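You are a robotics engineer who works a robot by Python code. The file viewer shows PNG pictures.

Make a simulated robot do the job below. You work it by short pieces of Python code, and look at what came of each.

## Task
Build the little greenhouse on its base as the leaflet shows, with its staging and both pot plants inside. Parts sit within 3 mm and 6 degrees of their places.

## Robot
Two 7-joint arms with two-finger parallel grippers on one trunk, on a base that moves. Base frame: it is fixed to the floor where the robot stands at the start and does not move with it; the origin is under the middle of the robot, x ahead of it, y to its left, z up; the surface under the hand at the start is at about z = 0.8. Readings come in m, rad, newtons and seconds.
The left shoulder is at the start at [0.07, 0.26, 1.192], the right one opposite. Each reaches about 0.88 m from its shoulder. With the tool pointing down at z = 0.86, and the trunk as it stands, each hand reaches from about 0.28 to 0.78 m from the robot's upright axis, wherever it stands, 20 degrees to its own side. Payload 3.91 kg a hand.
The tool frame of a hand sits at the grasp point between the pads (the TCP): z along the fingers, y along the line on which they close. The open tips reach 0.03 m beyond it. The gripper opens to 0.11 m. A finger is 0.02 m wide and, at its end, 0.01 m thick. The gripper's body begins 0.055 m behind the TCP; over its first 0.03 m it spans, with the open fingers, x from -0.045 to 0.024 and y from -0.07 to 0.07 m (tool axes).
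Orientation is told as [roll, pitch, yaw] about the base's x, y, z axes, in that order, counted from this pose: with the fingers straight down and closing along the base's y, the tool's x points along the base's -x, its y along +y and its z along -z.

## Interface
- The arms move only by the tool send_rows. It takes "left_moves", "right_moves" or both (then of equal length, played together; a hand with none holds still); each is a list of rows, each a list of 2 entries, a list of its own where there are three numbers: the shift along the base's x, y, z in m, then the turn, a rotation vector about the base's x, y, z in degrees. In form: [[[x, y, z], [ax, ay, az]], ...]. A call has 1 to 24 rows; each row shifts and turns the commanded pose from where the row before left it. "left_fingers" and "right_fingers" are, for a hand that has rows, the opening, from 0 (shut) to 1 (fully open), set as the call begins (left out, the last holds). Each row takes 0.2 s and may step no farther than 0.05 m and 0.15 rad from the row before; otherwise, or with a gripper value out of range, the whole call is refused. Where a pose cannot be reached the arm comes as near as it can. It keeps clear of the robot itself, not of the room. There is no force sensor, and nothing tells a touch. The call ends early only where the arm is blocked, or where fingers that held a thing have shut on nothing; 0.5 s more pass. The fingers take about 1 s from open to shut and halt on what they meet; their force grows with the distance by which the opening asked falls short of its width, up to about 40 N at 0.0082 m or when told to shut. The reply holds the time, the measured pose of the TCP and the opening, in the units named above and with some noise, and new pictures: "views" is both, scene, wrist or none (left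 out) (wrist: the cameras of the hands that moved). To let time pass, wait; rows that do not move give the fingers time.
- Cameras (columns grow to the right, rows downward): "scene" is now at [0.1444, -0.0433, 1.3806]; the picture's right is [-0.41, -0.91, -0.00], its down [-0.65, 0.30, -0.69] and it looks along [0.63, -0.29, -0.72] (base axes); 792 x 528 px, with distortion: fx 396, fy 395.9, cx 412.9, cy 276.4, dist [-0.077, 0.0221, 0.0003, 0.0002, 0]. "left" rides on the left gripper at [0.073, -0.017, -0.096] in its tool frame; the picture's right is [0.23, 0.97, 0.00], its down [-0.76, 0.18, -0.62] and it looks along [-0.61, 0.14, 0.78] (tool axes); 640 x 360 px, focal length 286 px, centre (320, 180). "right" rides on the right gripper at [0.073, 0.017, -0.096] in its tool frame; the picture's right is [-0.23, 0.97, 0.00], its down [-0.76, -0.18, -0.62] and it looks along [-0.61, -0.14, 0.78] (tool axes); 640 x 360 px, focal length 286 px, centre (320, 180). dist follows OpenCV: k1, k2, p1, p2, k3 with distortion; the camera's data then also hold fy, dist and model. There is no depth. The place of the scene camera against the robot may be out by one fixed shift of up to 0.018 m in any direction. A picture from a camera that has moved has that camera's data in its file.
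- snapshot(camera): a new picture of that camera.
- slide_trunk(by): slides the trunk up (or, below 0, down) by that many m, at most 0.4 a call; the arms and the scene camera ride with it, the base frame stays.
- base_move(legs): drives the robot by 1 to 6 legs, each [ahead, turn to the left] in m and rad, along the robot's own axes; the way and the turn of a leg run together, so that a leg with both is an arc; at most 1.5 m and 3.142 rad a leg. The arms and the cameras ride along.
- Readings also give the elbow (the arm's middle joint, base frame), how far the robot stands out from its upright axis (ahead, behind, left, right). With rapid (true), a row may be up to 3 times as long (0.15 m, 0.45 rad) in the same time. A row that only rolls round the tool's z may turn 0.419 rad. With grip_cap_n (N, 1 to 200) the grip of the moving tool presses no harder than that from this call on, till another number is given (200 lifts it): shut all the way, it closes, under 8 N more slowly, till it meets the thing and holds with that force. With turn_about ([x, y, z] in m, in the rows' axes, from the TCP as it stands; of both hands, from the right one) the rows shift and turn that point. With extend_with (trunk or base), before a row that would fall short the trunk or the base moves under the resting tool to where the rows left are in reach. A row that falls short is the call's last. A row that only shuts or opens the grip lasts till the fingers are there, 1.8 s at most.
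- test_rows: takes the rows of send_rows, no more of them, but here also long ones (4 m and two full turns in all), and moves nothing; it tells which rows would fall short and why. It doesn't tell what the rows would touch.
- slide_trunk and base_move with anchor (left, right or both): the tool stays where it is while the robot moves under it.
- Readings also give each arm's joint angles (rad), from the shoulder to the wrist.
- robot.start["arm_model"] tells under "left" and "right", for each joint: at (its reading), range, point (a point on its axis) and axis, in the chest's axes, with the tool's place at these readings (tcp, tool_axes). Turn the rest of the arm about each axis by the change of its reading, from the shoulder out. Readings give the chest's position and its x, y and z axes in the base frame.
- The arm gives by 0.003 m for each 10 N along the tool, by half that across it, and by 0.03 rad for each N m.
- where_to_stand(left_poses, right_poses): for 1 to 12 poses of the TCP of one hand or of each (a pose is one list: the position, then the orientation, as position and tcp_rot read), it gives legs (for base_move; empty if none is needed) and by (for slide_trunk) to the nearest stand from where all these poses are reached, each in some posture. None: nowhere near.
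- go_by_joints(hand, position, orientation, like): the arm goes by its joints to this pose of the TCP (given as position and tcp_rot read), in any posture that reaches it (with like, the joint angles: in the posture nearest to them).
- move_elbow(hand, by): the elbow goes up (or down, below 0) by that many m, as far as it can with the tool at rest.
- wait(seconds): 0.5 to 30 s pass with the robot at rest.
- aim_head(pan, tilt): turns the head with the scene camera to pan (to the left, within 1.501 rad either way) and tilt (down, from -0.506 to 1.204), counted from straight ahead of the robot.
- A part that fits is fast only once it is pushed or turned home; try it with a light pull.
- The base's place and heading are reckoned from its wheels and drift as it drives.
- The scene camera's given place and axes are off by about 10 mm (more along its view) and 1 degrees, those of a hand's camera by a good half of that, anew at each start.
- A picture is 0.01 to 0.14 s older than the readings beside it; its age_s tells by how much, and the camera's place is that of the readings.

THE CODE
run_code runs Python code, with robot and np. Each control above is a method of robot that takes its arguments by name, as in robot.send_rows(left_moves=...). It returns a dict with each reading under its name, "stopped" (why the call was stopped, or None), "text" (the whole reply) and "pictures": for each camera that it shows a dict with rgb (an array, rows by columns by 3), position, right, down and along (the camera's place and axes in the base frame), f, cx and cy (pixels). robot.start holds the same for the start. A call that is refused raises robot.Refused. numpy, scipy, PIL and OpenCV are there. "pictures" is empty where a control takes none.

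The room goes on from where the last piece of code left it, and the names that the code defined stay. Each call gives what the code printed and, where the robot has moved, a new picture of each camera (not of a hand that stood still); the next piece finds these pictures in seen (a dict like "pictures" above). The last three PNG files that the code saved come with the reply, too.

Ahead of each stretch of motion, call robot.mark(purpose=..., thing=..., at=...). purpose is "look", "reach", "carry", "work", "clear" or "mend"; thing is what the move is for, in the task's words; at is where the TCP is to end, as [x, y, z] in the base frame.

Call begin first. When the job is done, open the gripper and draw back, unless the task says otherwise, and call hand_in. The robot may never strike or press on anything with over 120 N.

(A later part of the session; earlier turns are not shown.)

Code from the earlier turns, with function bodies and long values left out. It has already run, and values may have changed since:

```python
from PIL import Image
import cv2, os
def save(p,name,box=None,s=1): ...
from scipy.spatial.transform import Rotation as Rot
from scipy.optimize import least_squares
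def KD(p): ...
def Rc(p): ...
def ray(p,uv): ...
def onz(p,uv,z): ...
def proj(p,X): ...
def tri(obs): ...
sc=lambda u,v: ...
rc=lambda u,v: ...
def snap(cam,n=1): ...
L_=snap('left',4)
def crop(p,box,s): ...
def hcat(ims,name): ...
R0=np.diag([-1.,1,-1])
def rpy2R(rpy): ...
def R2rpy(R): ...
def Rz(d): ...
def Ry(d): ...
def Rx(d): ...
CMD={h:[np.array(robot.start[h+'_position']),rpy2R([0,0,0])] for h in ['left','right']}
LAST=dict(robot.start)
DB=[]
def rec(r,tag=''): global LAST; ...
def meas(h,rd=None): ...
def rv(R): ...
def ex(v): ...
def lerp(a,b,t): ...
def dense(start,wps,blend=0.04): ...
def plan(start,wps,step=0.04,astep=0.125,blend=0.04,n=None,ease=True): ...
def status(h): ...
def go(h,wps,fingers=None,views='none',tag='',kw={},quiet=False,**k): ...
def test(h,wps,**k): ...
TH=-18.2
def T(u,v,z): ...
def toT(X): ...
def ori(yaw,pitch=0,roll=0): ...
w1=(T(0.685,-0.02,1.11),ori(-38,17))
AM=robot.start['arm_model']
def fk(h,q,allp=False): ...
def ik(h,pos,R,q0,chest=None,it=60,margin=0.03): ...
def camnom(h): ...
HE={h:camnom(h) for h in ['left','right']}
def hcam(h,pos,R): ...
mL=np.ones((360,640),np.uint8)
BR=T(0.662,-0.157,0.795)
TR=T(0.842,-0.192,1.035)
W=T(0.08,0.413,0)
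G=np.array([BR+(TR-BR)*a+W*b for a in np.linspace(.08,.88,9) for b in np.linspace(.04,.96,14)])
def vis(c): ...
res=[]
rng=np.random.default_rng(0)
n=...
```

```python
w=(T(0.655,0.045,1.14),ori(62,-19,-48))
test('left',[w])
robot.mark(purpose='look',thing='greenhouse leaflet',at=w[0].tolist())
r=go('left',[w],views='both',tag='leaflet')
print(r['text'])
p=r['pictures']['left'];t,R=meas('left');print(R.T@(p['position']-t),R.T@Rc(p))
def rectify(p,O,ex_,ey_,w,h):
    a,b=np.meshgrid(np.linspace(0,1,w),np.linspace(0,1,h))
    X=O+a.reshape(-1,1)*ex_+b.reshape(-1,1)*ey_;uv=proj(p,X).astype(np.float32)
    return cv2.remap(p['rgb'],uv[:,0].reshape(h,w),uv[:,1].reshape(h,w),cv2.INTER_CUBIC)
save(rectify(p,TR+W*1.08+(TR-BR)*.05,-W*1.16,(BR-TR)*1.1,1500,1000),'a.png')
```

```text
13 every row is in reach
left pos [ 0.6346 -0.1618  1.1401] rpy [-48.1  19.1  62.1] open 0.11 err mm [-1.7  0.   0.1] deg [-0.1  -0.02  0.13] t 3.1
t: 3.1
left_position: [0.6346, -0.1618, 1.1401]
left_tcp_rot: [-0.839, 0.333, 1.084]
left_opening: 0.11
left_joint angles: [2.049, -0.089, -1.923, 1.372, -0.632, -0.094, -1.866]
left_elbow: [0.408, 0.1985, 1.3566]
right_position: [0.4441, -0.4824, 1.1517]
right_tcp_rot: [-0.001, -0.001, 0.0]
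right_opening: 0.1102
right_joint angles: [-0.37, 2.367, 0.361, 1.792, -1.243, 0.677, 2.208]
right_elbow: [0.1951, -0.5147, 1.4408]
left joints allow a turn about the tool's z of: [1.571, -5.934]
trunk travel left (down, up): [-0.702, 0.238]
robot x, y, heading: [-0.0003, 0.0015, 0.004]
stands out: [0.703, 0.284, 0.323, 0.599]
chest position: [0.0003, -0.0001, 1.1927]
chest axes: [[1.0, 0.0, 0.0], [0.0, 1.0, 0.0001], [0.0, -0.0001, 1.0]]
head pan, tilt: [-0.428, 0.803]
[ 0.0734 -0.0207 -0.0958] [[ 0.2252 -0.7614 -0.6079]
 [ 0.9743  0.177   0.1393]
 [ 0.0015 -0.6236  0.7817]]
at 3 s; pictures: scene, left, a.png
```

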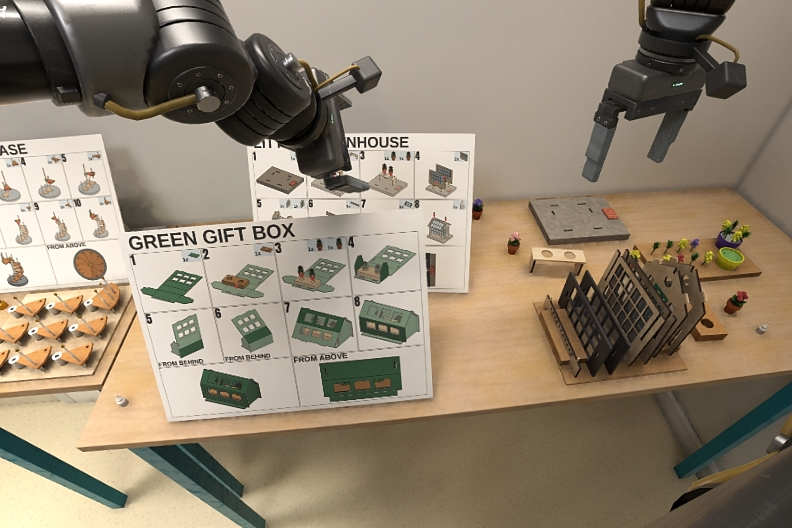

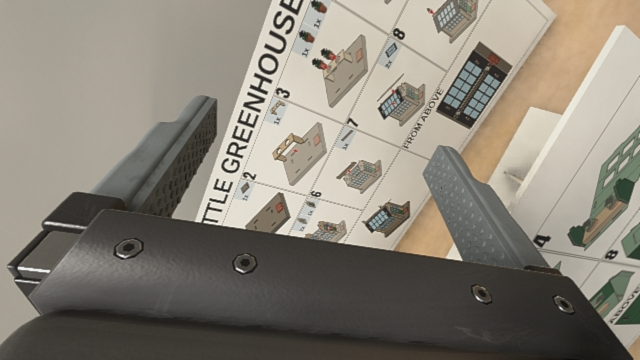

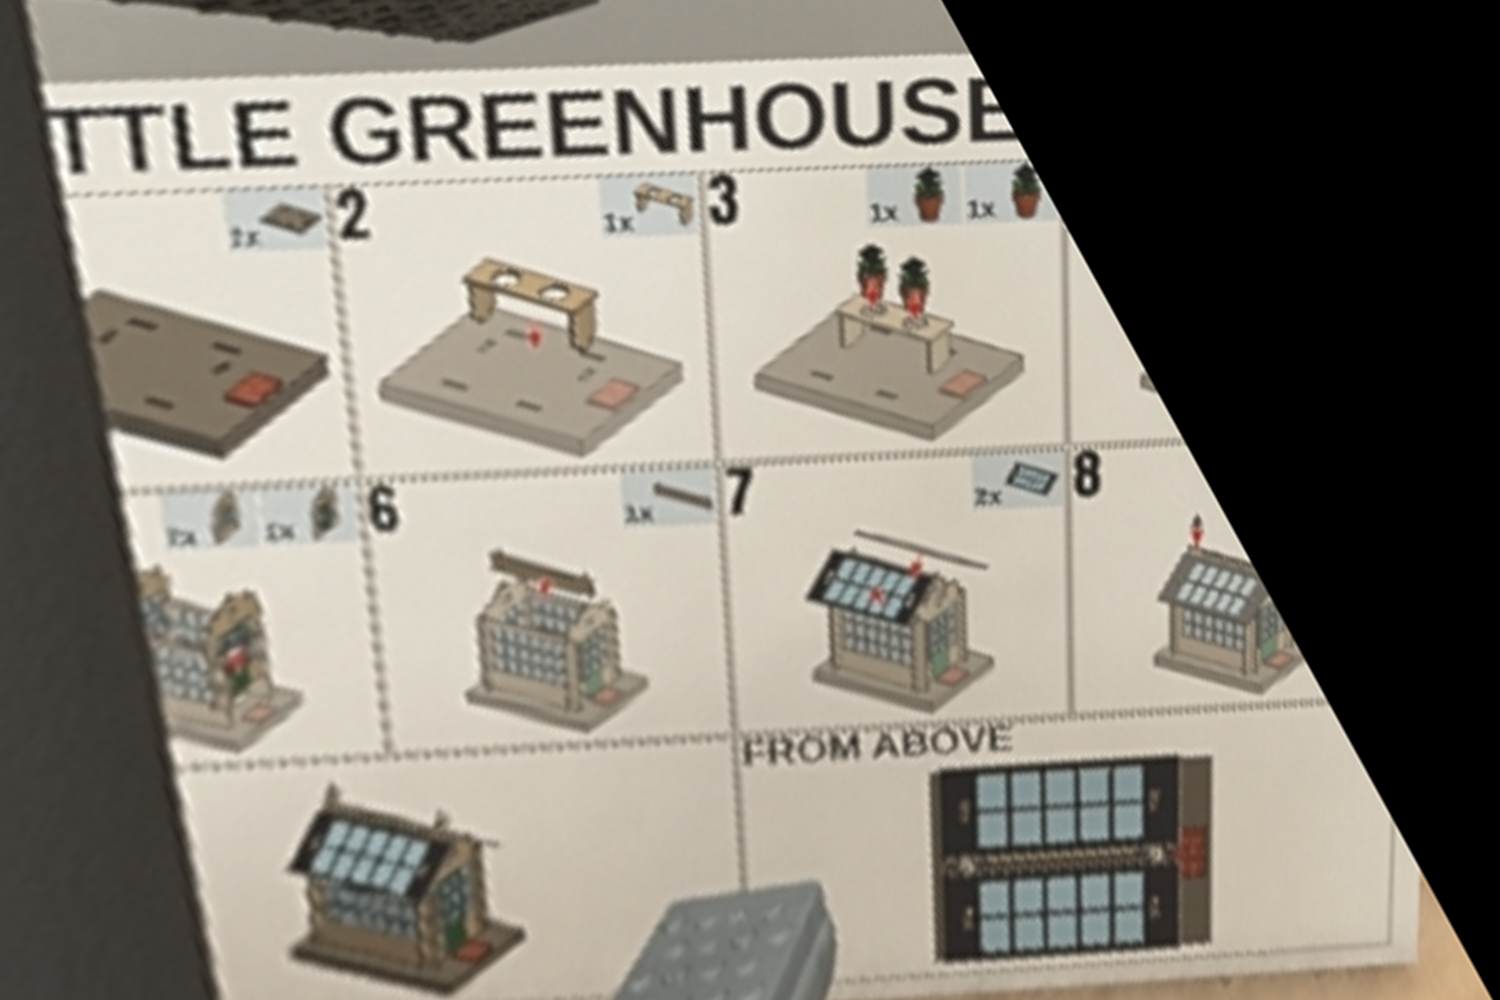

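```python
p=seen['left']
im=rectify(p,TR+W*1.08+(TR-BR)*.05,-W*1.16,(BR-TR)*1.1,4500,3000)
g=lambda a:(255*(a/255.)**0.6).astype(np.uint8)
save(g(im[450:1150,2400:3200]),'a.png',None,1.4)
save(im[1400:2300,400:2200],'b.png',None,.8)
hcat([crop(g(p['rgb']),(292,0,352,80),10),crop(g(L_['rgb']),(215,145,305,200),8)],'c.png')
for d in DB:
    if d['cam']!='scene':
        h=d['cam'];t,Rh=HE[h];R=Rc(d)@Rh.T;tp=d['position']-R@t
        print(h,'cam-derived minus cmd',(tp-d['cmd'][h][0])*1000,np.degrees(rv(R@d['cmd'][h][1].T)),'meas minus cmd',(meas(h,d['rd'])[0]-d['cmd'][h][0])*1000)
print(seen['left']['position'],DB[-1]['position'],DB[-2]['position'])
```

```text
right cam-derived minus cmd [ 2.4446 -0.704  -1.1892] [-0.0173 -0.0829  0.0197] meas minus cmd [0. 0. 0.]
left cam-derived minus cmd [ 1.1717 -0.365   2.8025] [ 0.1363  0.0299 -0.0734] meas minus cmd [0. 0. 0.]
left cam-derived minus cmd [ 1.0697 -0.66    2.8587] [-0.017  -0.1635  0.1119] meas minus cmd [-1.6868  0.0306  0.1   ]
[ 0.5635 -0.1733  1.2391] [ 0.5635 -0.1733  1.2391] [ 0.1442 -0.0431  1.3806]
at 3 s; pictures: a.png, b.png, c.png
```

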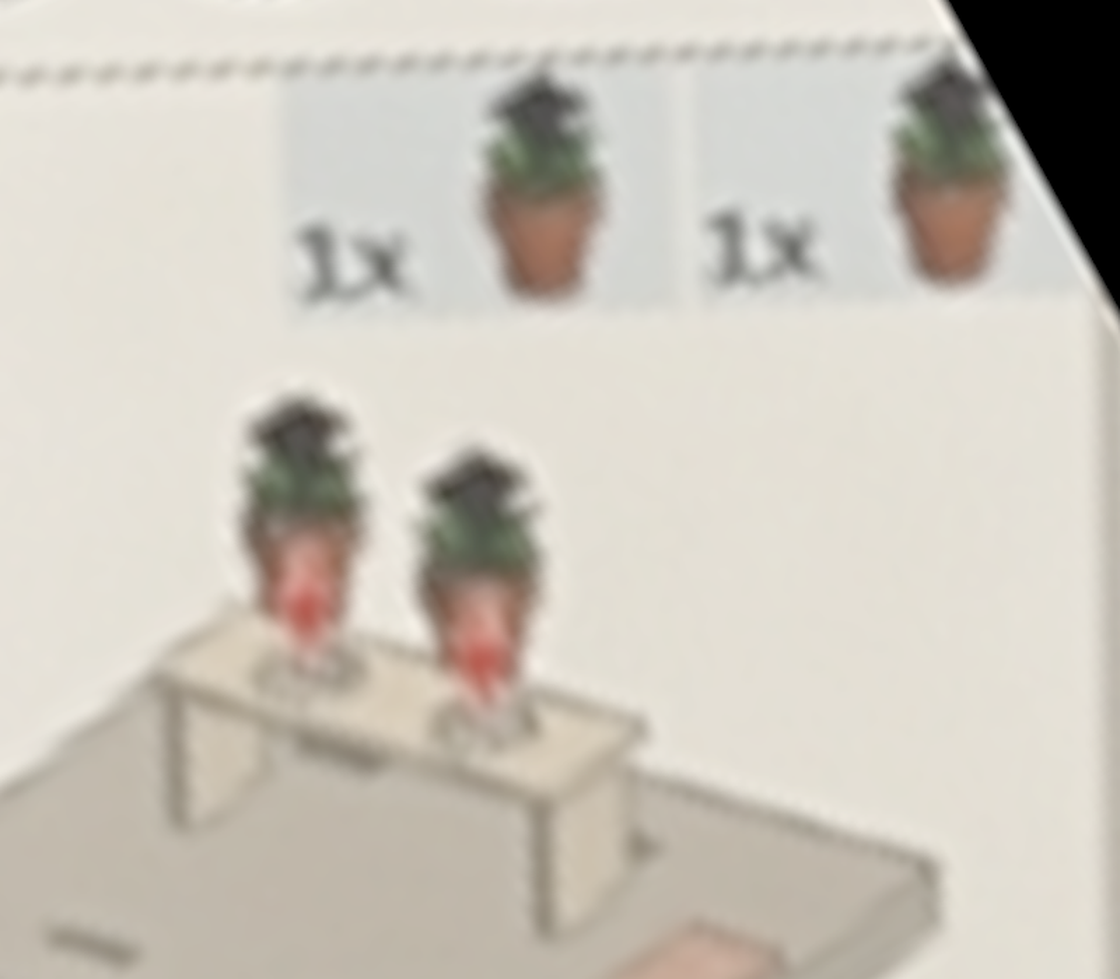

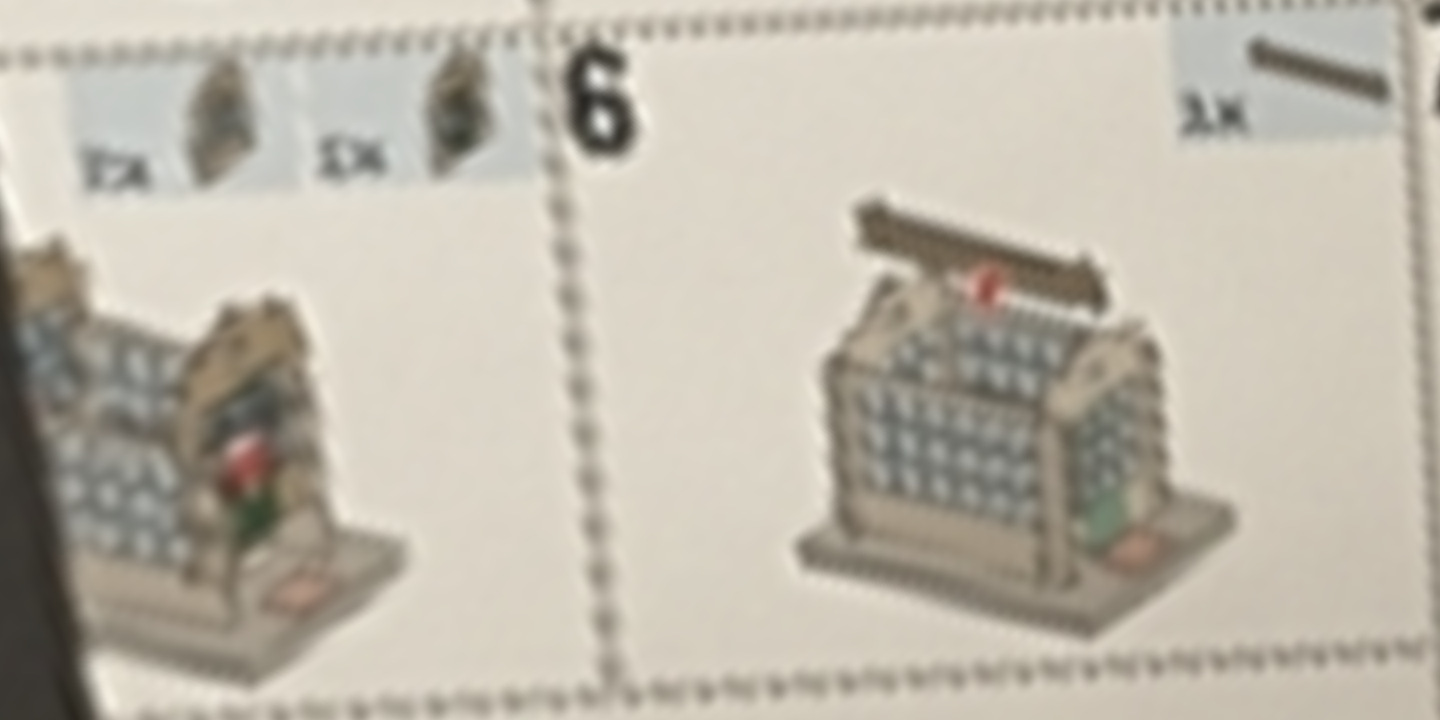

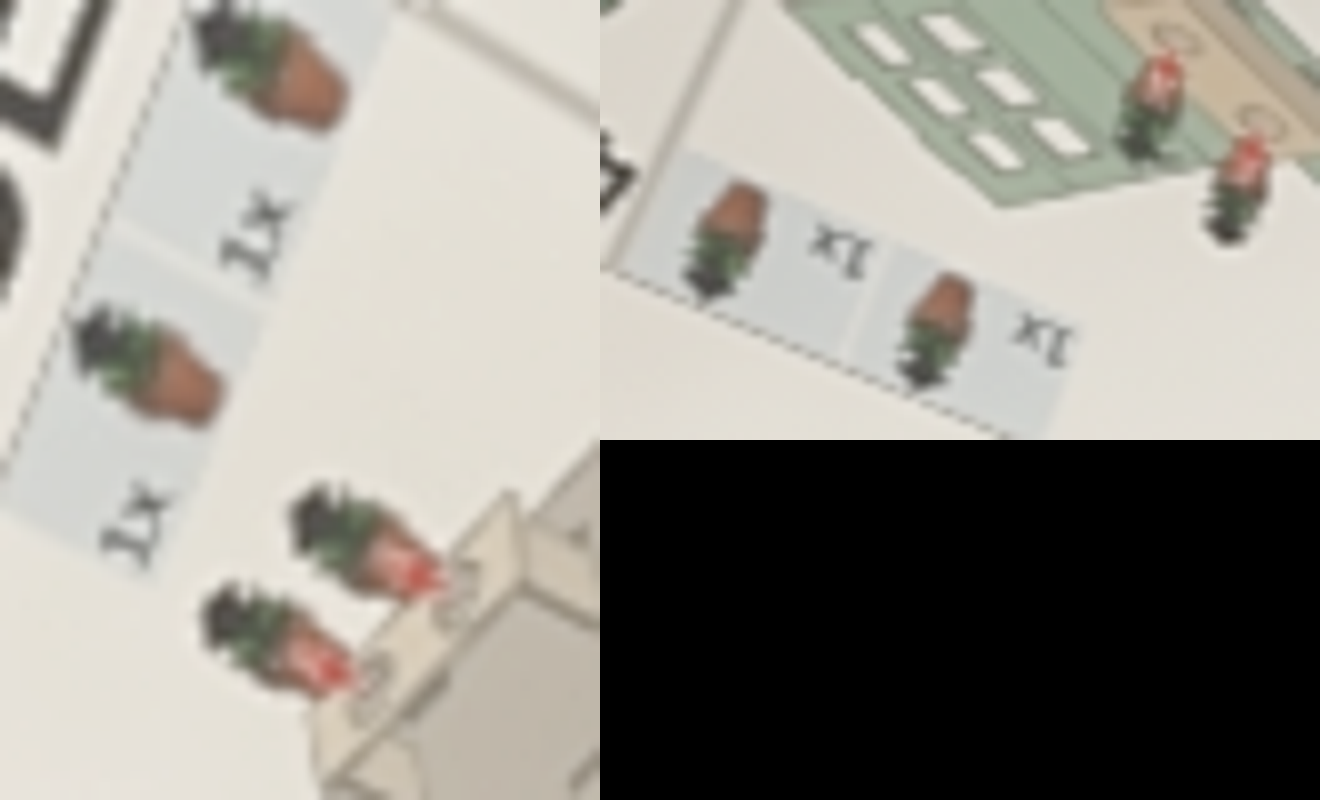

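```python
wA=(T(0.52,0.38,1.13),ori(150,0,0)); wB=(T(0.478,0.455,1.02),ori(178,0,0)); wC=(T(0.478,0.445,0.83),ori(182))
test('left',[wA,wB,wC])
robot.mark(purpose='reach',thing='finial',at=wC[0].tolist())
r=go('left',[wA,wB],views='both',tag='finL1',fingers=0.05,blend=0.08)
def camtcp(d):
    t,Rh=camnom(d['cam']);R=Rc(d)@Rh.T;return d['position']-R@t,R
def chk(d):
    h=d['cam'];tp,R=camtcp(d);print(d['id'],h,'cam-cmd',((tp-d['cmd'][h][0])*1000).round(2),np.degrees(rv(R@d['cmd'][h][1].T)).round(2),'cam-meas',((tp-meas(h,d['rd'])[0])*1000).round(2))
chk(DB[-1]);print(LAST['left_joint angles'],LAST['chest position'])
```

```text
23 every row is in reach
left pos [0.5955 0.281  1.0203] rpy [  0.2  -0.1 178.1] open 0.0501 err mm [-0.7 -1.9  0.3] deg [-0.17  0.12  0.08] t 7.2
6 left cam-cmd [-1.42 -2.62  1.18] [-0.21  0.17  0.07] cam-meas [-0.72 -0.68  0.88]
[2.033, 0.461, -2.164, 1.459, -1.241, 0.454, -0.654] [0.0003, -0.0007, 1.1936]
at 7 s; pictures: scene, left
```

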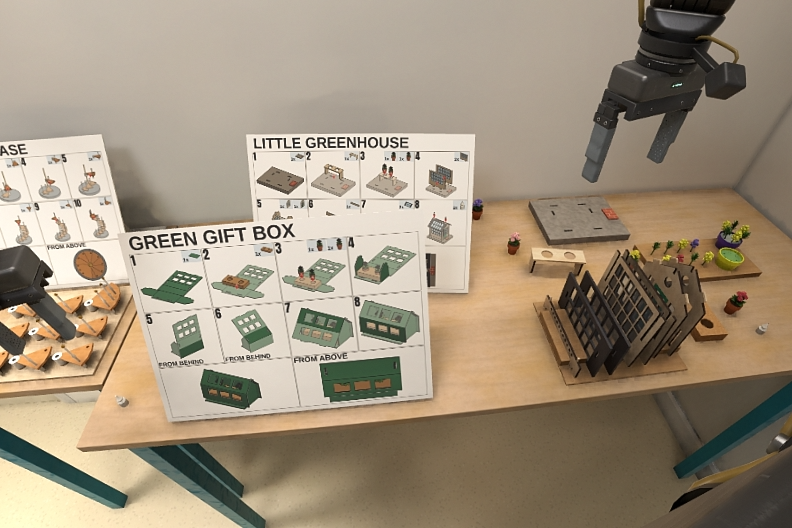

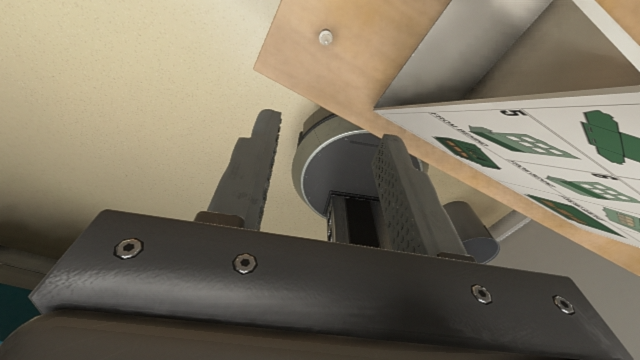

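```python
A=DB[2];B=DB[6]
print([ (d['id'],d['cam']) for d in DB])
def grid(p,box,s,step=10,pts=None,lines=None,gam=1):
    a=p['rgb'] if isinstance(p,dict) else p
    if gam!=1:a=(255*(a/255.)**gam).astype(np.uint8)
    im=np.array(crop(a,box,s)).copy();f=lambda uv:(int(round(((uv[0]+.5-box[0])*s-.5)*16)),int(round(((uv[1]+.5-box[1])*s-.5)*16)))
    if step:
        for x in range(int(np.ceil(box[0]/step))*step,box[2],step):
            X=int((x+.5-box[0])*s);cv2.line(im,(X,0),(X,8),(255,0,0),1);cv2.putText(im,str(x),(X-12,20),0,.38,(255,0,0),1,cv2.LINE_AA)
            for y in range(int(np.ceil(box[1]/step))*step,box[3],step): cv2.circle(im,(X,int((y+.5-box[1])*s)),1,(0,255,255),-1)
        for y in range(int(np.ceil(box[1]/step))*step,box[3],step):
            Y=int((y+.5-box[1])*s);cv2.line(im,(0,Y),(8,Y),(255,0,0),1);cv2.putText(im,str(y),(10,Y+4),0,.38,(255,0,0),1,cv2.LINE_AA)
    if pts is not None:
        for uv in pts:
            if np.all(np.abs(uv)<5000): cv2.circle(im,f(uv),48,(255,0,255),1,cv2.LINE_AA,4)
    if lines is not None:
        for L in lines:
            col=(0,255,0)
            if isinstance(L,tuple):L,col=L
            for a_,b_ in zip(L,L[1:]):
                if np.all(np.abs(a_)<5000) and np.all(np.abs(b_)<5000): cv2.line(im,f(a_),f(b_),col,1,cv2.LINE_AA,4)
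    return Image.fromarray(im)
hcat([grid(A,(460,130,530,175),10),grid(B,(305,15,350,60),10)],'a.png')
print('finial',tri([(A,(477.3,156)),(B,(325,37))]))
print('corner',tri([(A,(524,138)),(B,(254,68))]))
X,_=tri([(A,(460,115)),(B,(375,109))]);print('leaflet BL',X,toT(X),_)
```

```text
[(0, 'scene'), (1, 'right'), (2, 'left'), (3, 'scene'), (4, 'left'), (5, 'scene'), (6, 'left')]
finial (array([0.6035, 0.2788, 0.8157]), [0.003, 0.003])
corner (array([0.556 , 0.347 , 0.8037]), [0.0038, 0.0038])
leaflet BL [0.5393 0.2075 0.8117] [0.4475 0.3656 0.8117] [0.0038, 0.0038]
at 7 s; pictures: a.png
```

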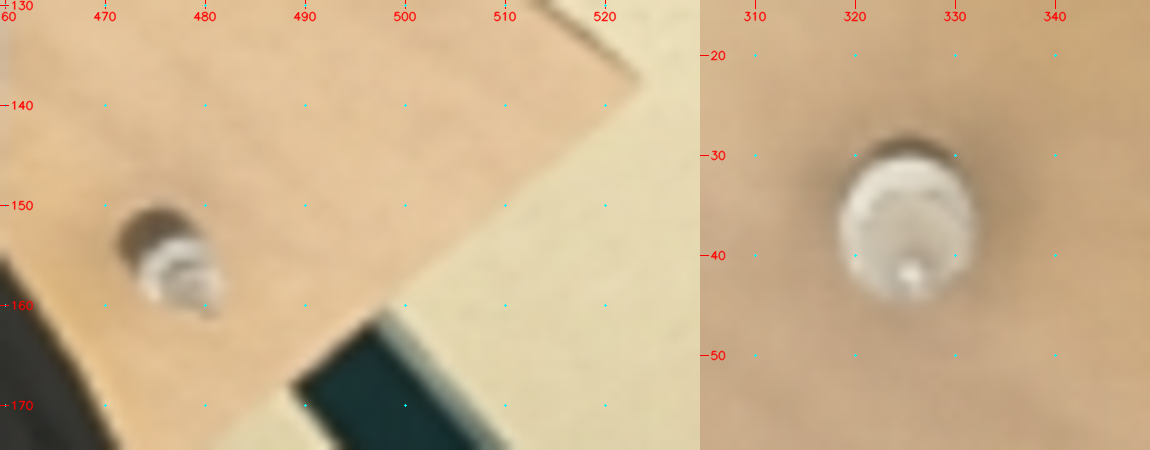

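```python
r=go('left',[(np.array([0.603,0.280,0.89]),ori(182))],views='both',tag='finL2',fingers=0.035)
chk(DB[-1]);C=DB[-1]
grid(C,(240,40,460,240),5).save('a.png')
```

```text
left pos [0.6028 0.2808 0.8878] rpy [  -0.3    0.1 -178.1] open 0.0349 err mm [-0.2  0.8 -2.2] deg [ 0.29 -0.05 -0.13] t 8.7
8 left cam-cmd [-0.66  0.74  0.91] [ 0.26 -0.16 -0.19] cam-meas [-0.46 -0.06  3.11]
at 9 s; pictures: scene, left, a.png
```

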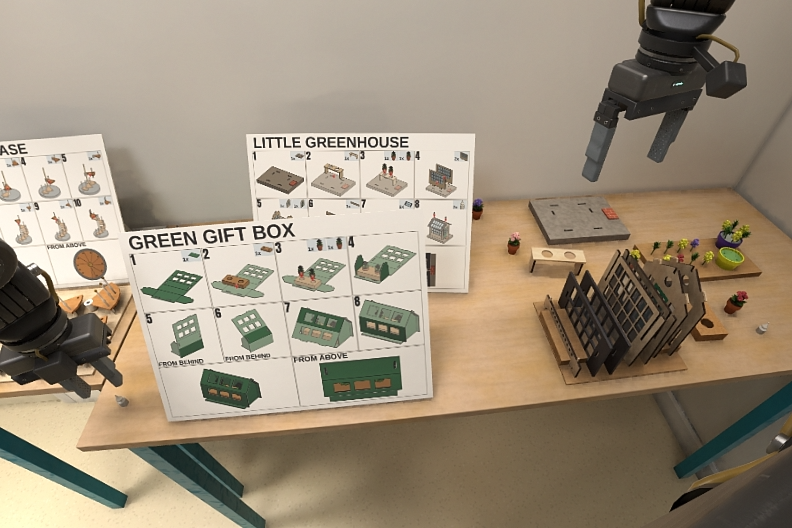

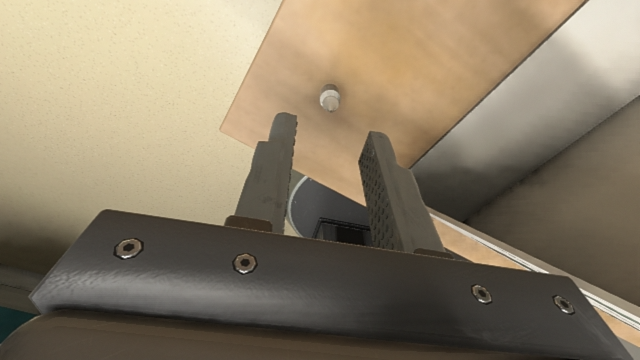

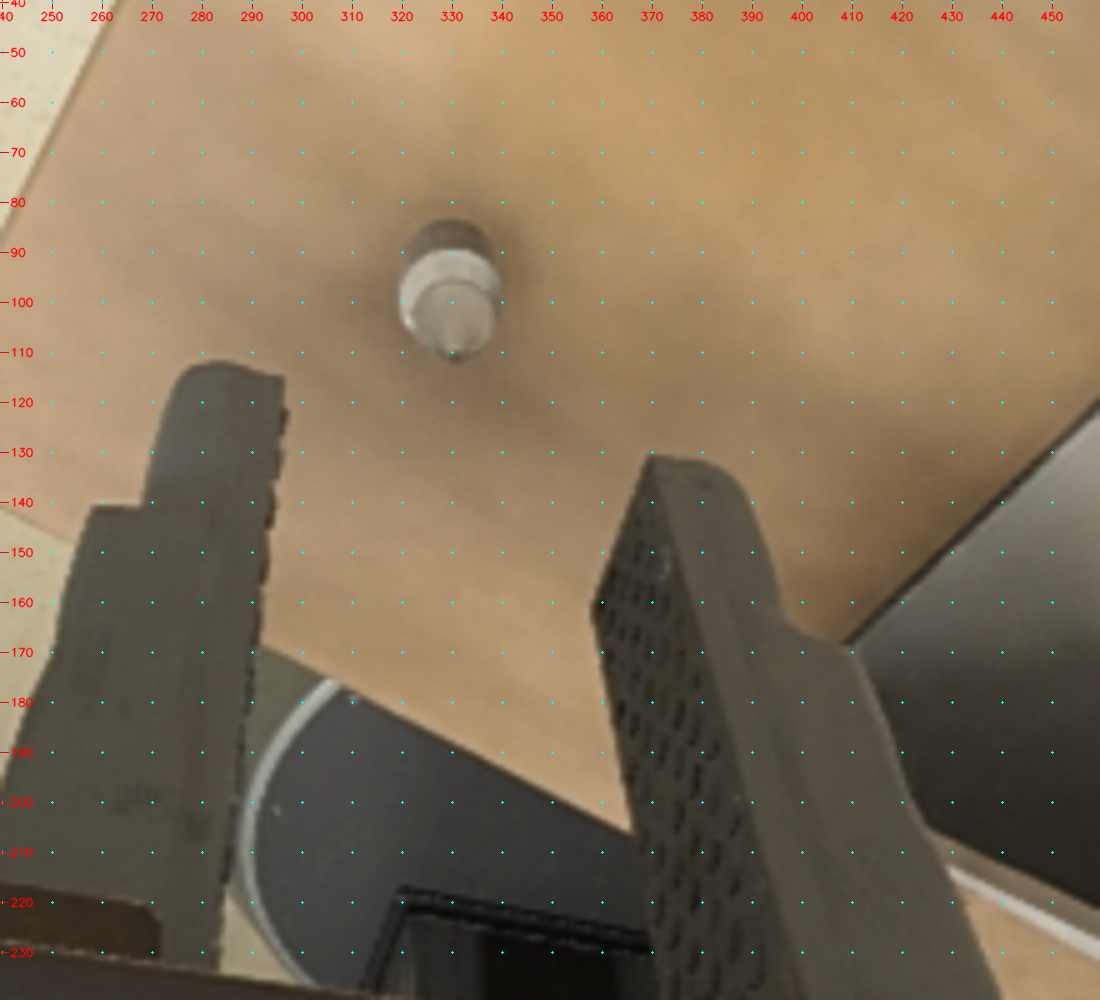

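```python
def tips(w): return np.array([[0.01,-w/2,0.03],[-0.01,-w/2,0.03],[0.01,w/2,0.03],[-0.01,w/2,0.03]])
c0=hcam('left',np.zeros(3),np.eye(3))
def vcat(ims):
    W=max(i.width for i in ims);H=sum(i.height for i in ims);o=Image.new('RGB',(W,H));y=0
    for i in ims:o.paste(i,(0,y));y+=i.height
    return o
cols=[]
for d in [DB[4],DB[6],DB[8]]:
    uv=proj(c0,tips(d['rd']['left_opening']));print(uv.round(1).tolist())
    ims=[]
    for c in [uv[:2].mean(0),uv[2:].mean(0)]:
        x,y=c.astype(int);ims.append(grid(d,(x-25,y-30,x+25,y+30),9,pts=uv,gam=.7))
    cols.append(vcat(ims))
hcat(cols,'a.png')
grid(DB[8],(310,75,350,115),20,5).save('b.png')
```

```text
[[208.2, 98.8], [208.6, 136.0], [428.6, 145.5], [412.1, 175.5]]
[[273.2, 112.6], [268.3, 147.6], [373.4, 133.8], [360.8, 165.6]]
[[289.1, 116.0], [282.9, 150.5], [358.8, 130.7], [347.3, 163.0]]
at 9 s; pictures: a.png, b.png
```

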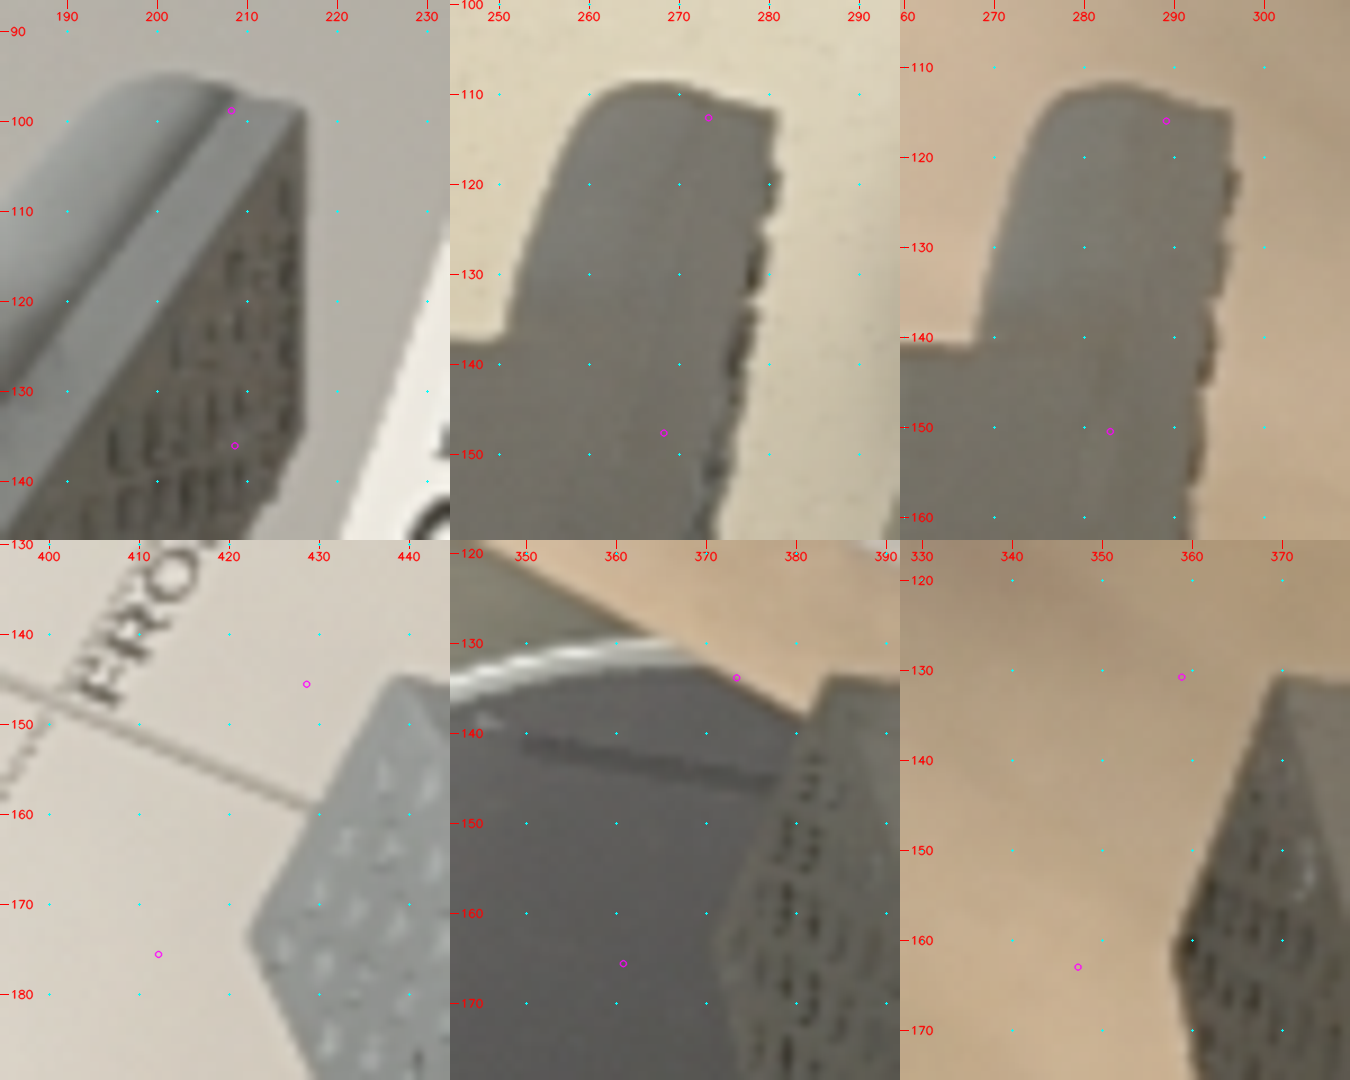

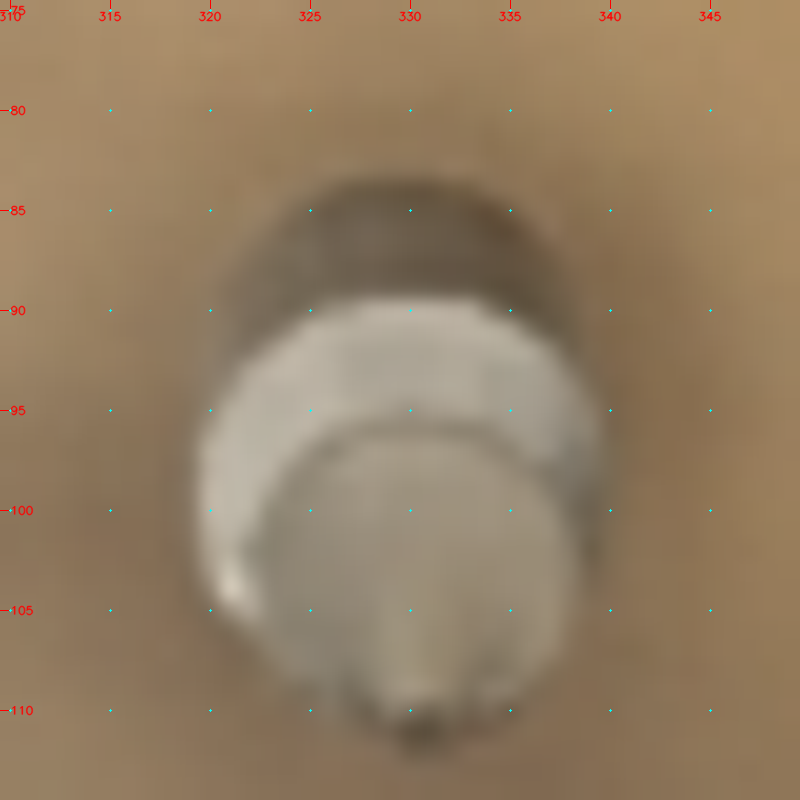

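```python
hcat([grid(DB[6],(240,50,280,90),12),grid(DB[8],(205,110,245,150),12),grid(DB[6],(360,90,400,130),12)],'a.png')
def pose0(d):
    h=d['cam'];tp,R=camtcp(d);m,Rm=meas(h,d['rd']);return m,R
def simpleBA(h,obs,fing,verbose=True):
    ids=sorted({i for o in obs.values() for i in o});names=list(obs)
    t0,Rh0=camnom(h);PP={i:pose0(DB[i]) for i in ids}
    X0=[tri([(hcam(h,*PP[i]),uv) for i,uv in obs[n].items()])[0] for n in names]
    def cam(x,p,R):
        C=R@ex(x[3:6])@Rh0;return dict(position=p+R@(t0+x[:3]),right=C[:,0],down=C[:,1],along=C[:,2],f=286.1,cx=320.,cy=180.)
    def f(x):
        r=[x[:3]/.004,x[3:6]/.008,x[6:9]/np.array([.0005,.0005,.001])]
        c=cam(x,np.zeros(3),np.eye(3))
        for w,uvs in fing:
            tp=tips(w+.001+2*x[7]);tp[:,0]*=1+x[6]/.01;tp[:,2]+=x[8]-.0005;uv=proj(c,tp)
            for a,b in zip(uv,uvs):
                if b is not None:r.append((a-b)/.4)
        cs={}
        for k,i in enumerate(ids):
            e=x[9+6*k:15+6*k];r+=[e[:3]/.001,e[3:]/.002];cs[i]=cam(x,PP[i][0]+e[:3],ex(e[3:])@PP[i][1])
        Xs=x[9+6*len(ids):].reshape(-1,3)
        for X,n in zip(Xs,names):
            for i,uv in obs[n].items():r.append((proj(cs[i],X)[0]-uv)/.4)
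        return np.concatenate(r)
    s=least_squares(f,np.r_[np.zeros(9+6*len(ids)),np.ravel(X0)],x_scale=1e-3,loss='soft_l1')
    x=s.x;sd=np.sqrt(np.diag(np.linalg.inv(s.jac.T@s.jac)))
    print('cost',s.cost,'dt',x[:3]*1e3,sd[:3]*1e3,'dr',np.degrees(x[3:6]),np.degrees(sd[3:6]),'tip',x[6:9]*1e3)
    Xs=x[9+6*len(ids):].reshape(-1,3)
    for n,X,q in zip(names,Xs,sd[9+6*len(ids):].reshape(-1,3)):print(n,X,q*1e3)
    for k,i in enumerate(ids):print(i,x[9+6*k:12+6*k]*1e3,np.degrees(x[12+6*k:15+6*k]))
    return (t0+x[:3],ex(x[3:6])@Rh0),dict(zip(names,Xs))
fingL=[(0.11,[(216.5,98.3),(216.7,134.3),(438.3,144.3),(421.8,173.5)]),(0.0501,[(281,111.8),None,(383.5,133.4),(370.6,163)]),(0.0349,[(296.7,115),None,(369.3,130.5),(357.6,161)])]
obsL={'corner':{2:(523.8,138.3),6:(253.5,68),8:(219.5,129)},'fin':{2:(477.3,156.6),6:(325.2,37),8:(329.7,99.3)},'fintip':{2:(480.5,160.7),6:(325.5,42.2),8:(330.5,110)}}
he,Xs=simpleBA('left',obsL,fingL)
```

```text
cost 5.723303521450946 dt [-1.292  -4.2799 -1.614 ] [0.663  0.4574 1.1323] dr [-0.0802  0.0822  0.2486] [0.1532 0.2552 0.1204] tip [-0.3897  0.3826  0.0971]
corner [0.5573 0.3504 0.798 ] [1.0822 1.1528 2.6441]
fin [0.6049 0.2804 0.8111] [0.8647 0.8517 2.6195]
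fintip [0.6039 0.28   0.825 ] [0.8989 0.859  2.5261]
2 [-0.2358  0.138  -0.1802] [-0.0133  0.0147  0.019 ]
6 [ 0.4283 -0.6786  0.2359] [-0.0156 -0.0091 -0.008 ]
8 [-0.1664  0.4694 -0.0524] [0.0065 0.002  0.0103]
at 9 s; pictures: a.png
```

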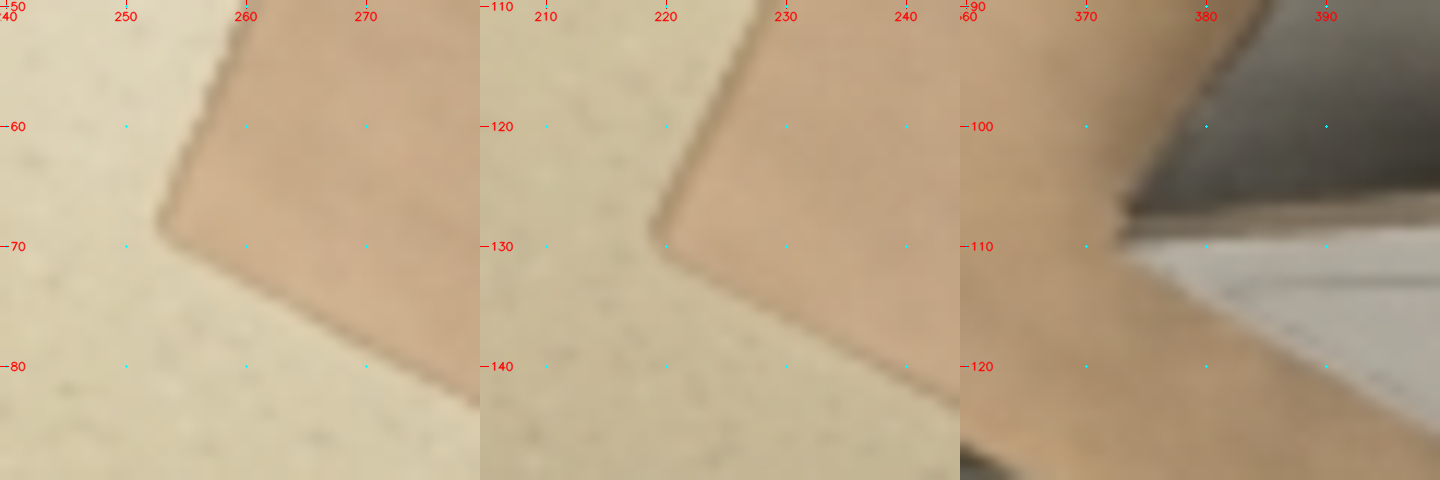

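```python
HE['left']=he
robot.mark(purpose='reach',thing='finial',at=[0.605,0.280,0.834])
r=go('left',[(np.array([0.605,0.2798,0.835]),ori(182))],views='wrist',tag='finL3',step=0.02)
chk(DB[-1]);C=DB[-1]
hcat([grid(C,(290,100,380,190),9),grid(C,(175,150,225,200),9)],'a.png')
```

```text
left pos [0.6033 0.2786 0.8327] rpy [  -0.2    0.1 -178.1] open 0.0349 err mm [-1.7 -1.2 -2.3] deg [ 0.17 -0.05 -0.13] t 10.0
9 left cam-cmd [-1.71 -1.47 -1.36] [ 0.14 -0.25 -0.18] cam-meas [-0.01 -0.27  0.94]
at 10 s; pictures: scene, left, a.png
```

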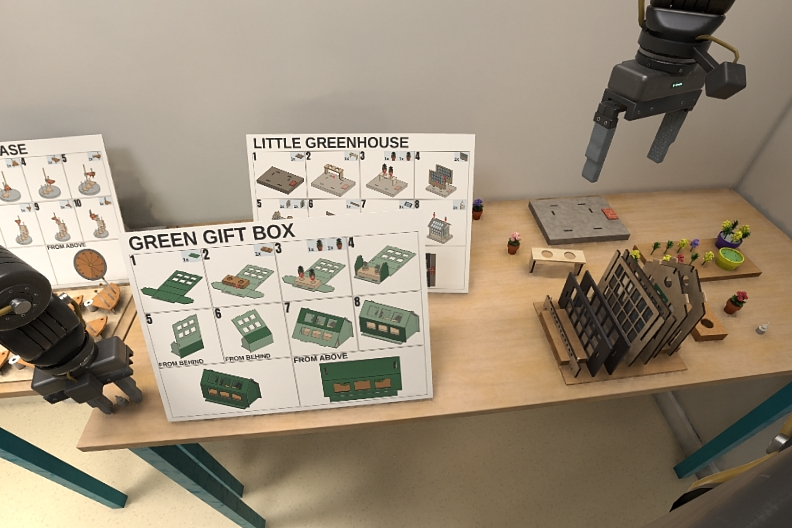

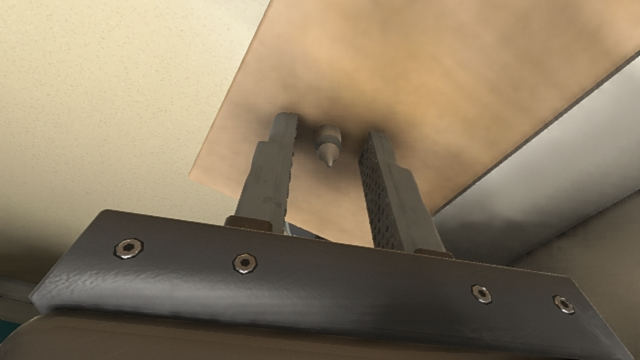

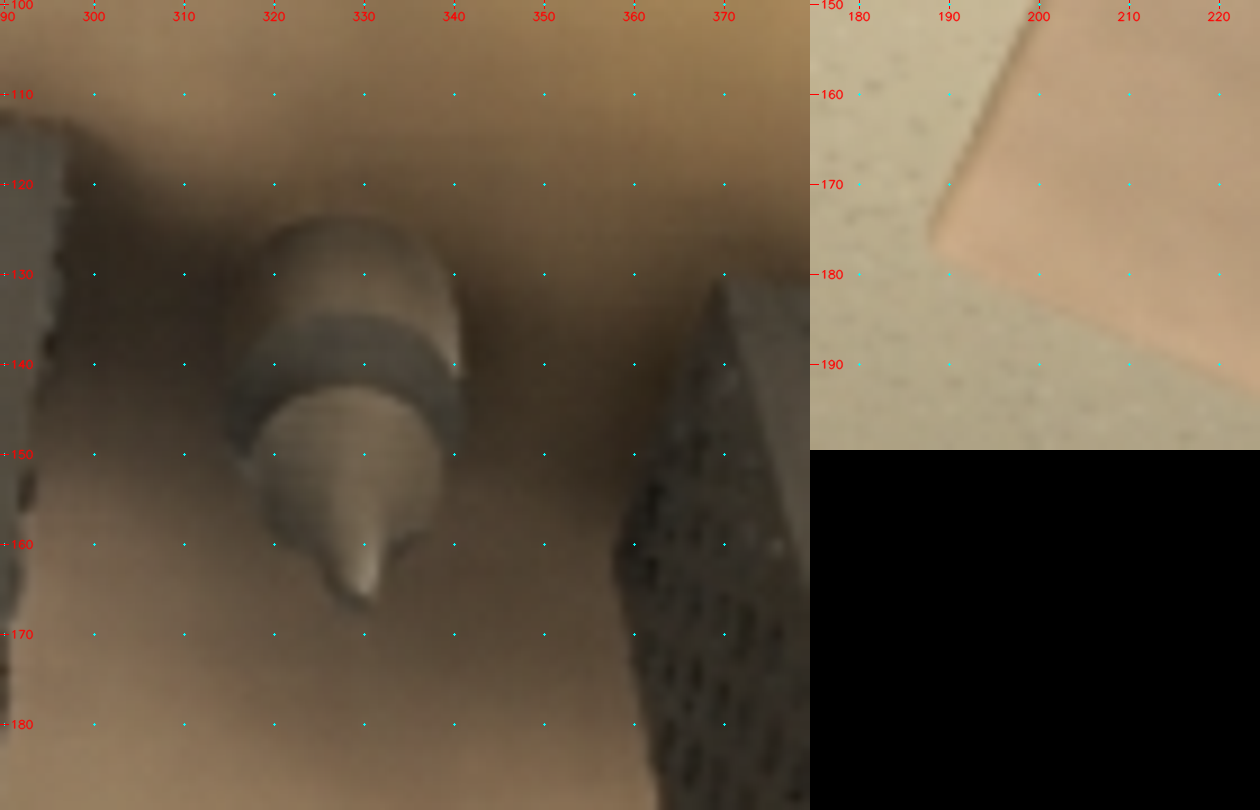

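```python
obsL={'corner':{2:(523.8,138.3),6:(253.3,69),8:(219.3,130.2),9:(188.3,177)},'fin':{2:(477.3,156.6),6:(325.2,37),8:(329.7,99.3),9:(328.1,146)},'fintip':{2:(480.5,160.7),6:(325.5,42.2),8:(330.5,110),9:(329.5,165.5)}}
he,Xs=simpleBA('left',obsL,fingL);HE['left']=he
t,R=meas('left');print({n:R.T@(X-t) for n,X in Xs.items()})
```

```text
cost 6.983674280923665 dt [-1.13   -4.4335 -1.4407] [0.6313 0.427  1.1172] dr [-0.1395 -0.0066  0.2312] [0.1419 0.2357 0.1164] tip [-0.3856  0.3729  0.0868]
corner [0.5571 0.3498 0.7999] [1.0302 0.8532 2.0524]
fin [0.6052 0.2802 0.8126] [0.836  0.6742 2.0498]
fintip [0.6043 0.2797 0.8271] [0.8561 0.6841 1.9385]
2 [-0.1145  0.1775  0.009 ] [-0.0005  0.0005  0.0222]
6 [ 0.6387 -0.825   0.0548] [-0.0245 -0.0262 -0.0284]
8 [-0.2954  0.1272  0.3663] [ 0.0042 -0.0105 -0.0251]
9 [-0.1426  0.3561 -0.4463] [0.0078 0.0244 0.0474]
{'corner': array([-0.0439, -0.0726,  0.033 ]), 'fin': array([ 0.002 , -0.0015,  0.0201]), 'fintip': array([ 0.0011, -0.0011,  0.0056])}
at 10 s; pictures: none, as the robot has not moved
```

```python
def shift(h,d): return (CMD[h][0]+np.array(d,float),CMD[h][1])
def grip(h,w,cap=None,views='none',tag='',d=(0,0,0)):
    A={h+'_moves':[[list(map(float,d)),[0,0,0]]],h+'_fingers':float(np.clip(w/0.11,0,1))}
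    if cap:A['grip_cap_n']=cap
    if views!='none':A['views']=views
    r=robot.send_rows(**A);CMD[h][0]=CMD[h][0]+np.array(d);rec(r,tag)
    if r['stopped']:print('STOPPED',r['stopped'])
    status(h);return r
r=grip('left',0,cap=15,views='wrist',tag='finL grip',d=(0.0015,0.001,0.0005))
print(r['text'])
hcat([grid(DB[-1],(290,100,380,190),9)],'a.png')
```

```text
left pos [0.6065 0.2798 0.8318] rpy [  -0.2    0.2 -178.1] open 0.019 err mm [ 0.  -1.  -3.7] deg [ 0.18 -0.17 -0.13] t 11.3
t: 11.3
left_position: [0.6065, 0.2798, 0.8318]
left_tcp_rot: [-0.003, 0.003, -3.109]
left_opening: 0.019
left_joint angles: [1.656, 0.426, -2.164, 1.3, -1.049, 0.213, -0.63]
left_elbow: [0.4257, 0.3914, 1.2063]
right_position: [0.4442, -0.4821, 1.1518]
right_tcp_rot: [-0.001, -0.001, 0.0]
right_opening: 0.1102
right_joint angles: [-0.37, 2.367, 0.361, 1.794, -1.243, 0.677, 2.21]
right_elbow: [0.1992, -0.5151, 1.443]
left joints allow a turn about the tool's z of: [2.443, -3.84]
trunk travel left (down, up): [-0.702, 0.238]
robot x, y, heading: [-0.0003, 0.0015, 0.004]
stands out: [0.706, 0.284, 0.477, 0.599]
chest position: [0.0, -0.0011, 1.193]
chest axes: [[1.0, 0.0, -0.0002], [0.0, 1.0, 0.0001], [0.0002, -0.0001, 1.0]]
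head pan, tilt: [-0.428, 0.803]
at 11 s; pictures: scene, left, a.png
```

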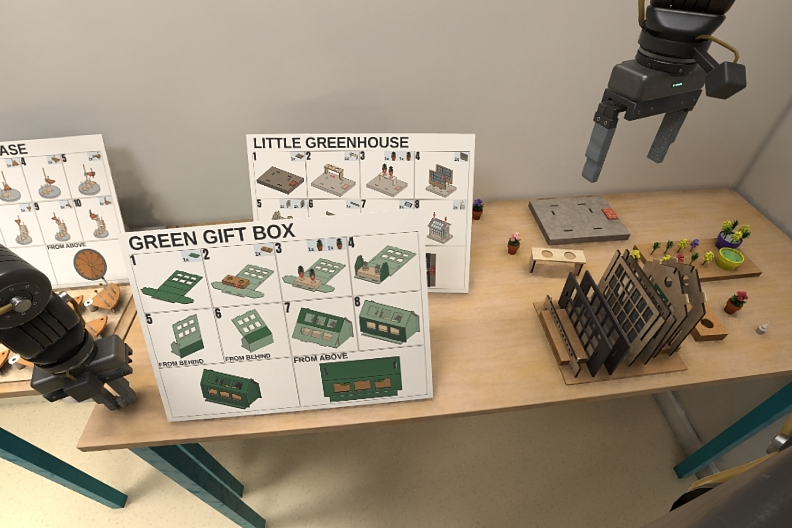

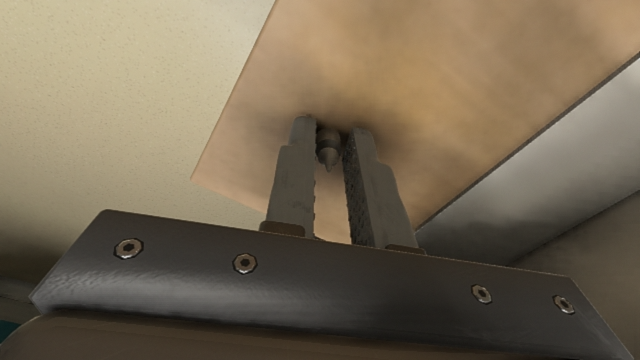

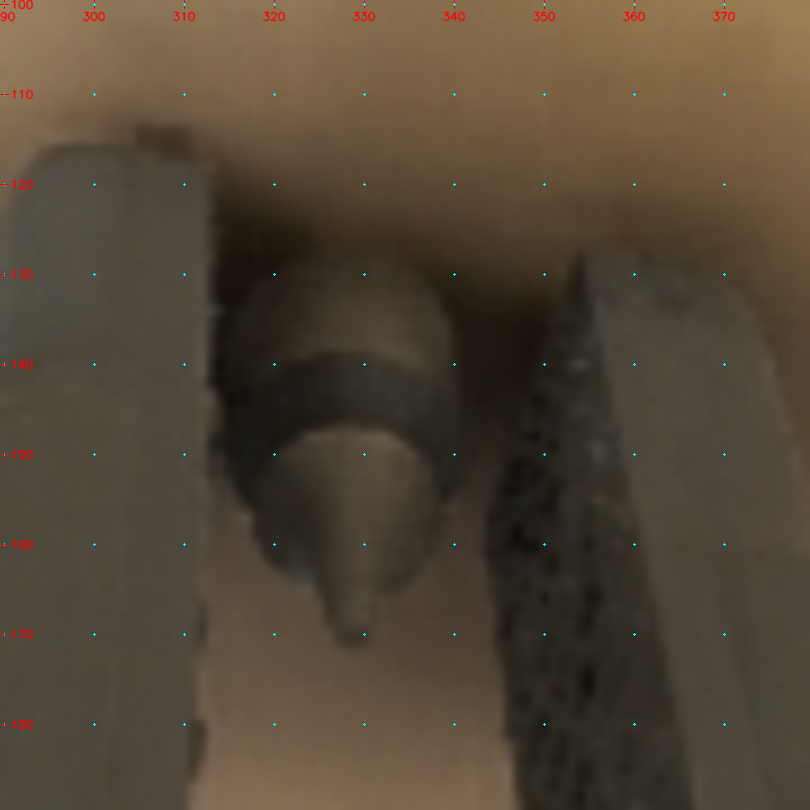

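```python
r=grip('left',0,views='wrist',tag='finL grip2');chk(DB[-2]);chk(DB[-1])
hcat([grid(DB[-1],(290,100,380,190),9,gam=.6)],'a.png')
```

```text
left pos [0.606  0.2797 0.8317] rpy [  -0.2    0.1 -178.1] open 0.0117 err mm [-0.5 -1.1 -3.8] deg [ 0.17 -0.05 -0.13] t 12.1
10 left cam-cmd [ 0.05 -1.83 -1.56] [ 0.18 -0.23 -0.24] cam-meas [ 0.05 -0.83  2.14]
11 left cam-cmd [-0.45 -1.97 -1.69] [ 0.2  -0.18 -0.26] cam-meas [ 0.05 -0.87  2.11]
at 12 s; pictures: scene, left, a.png
```

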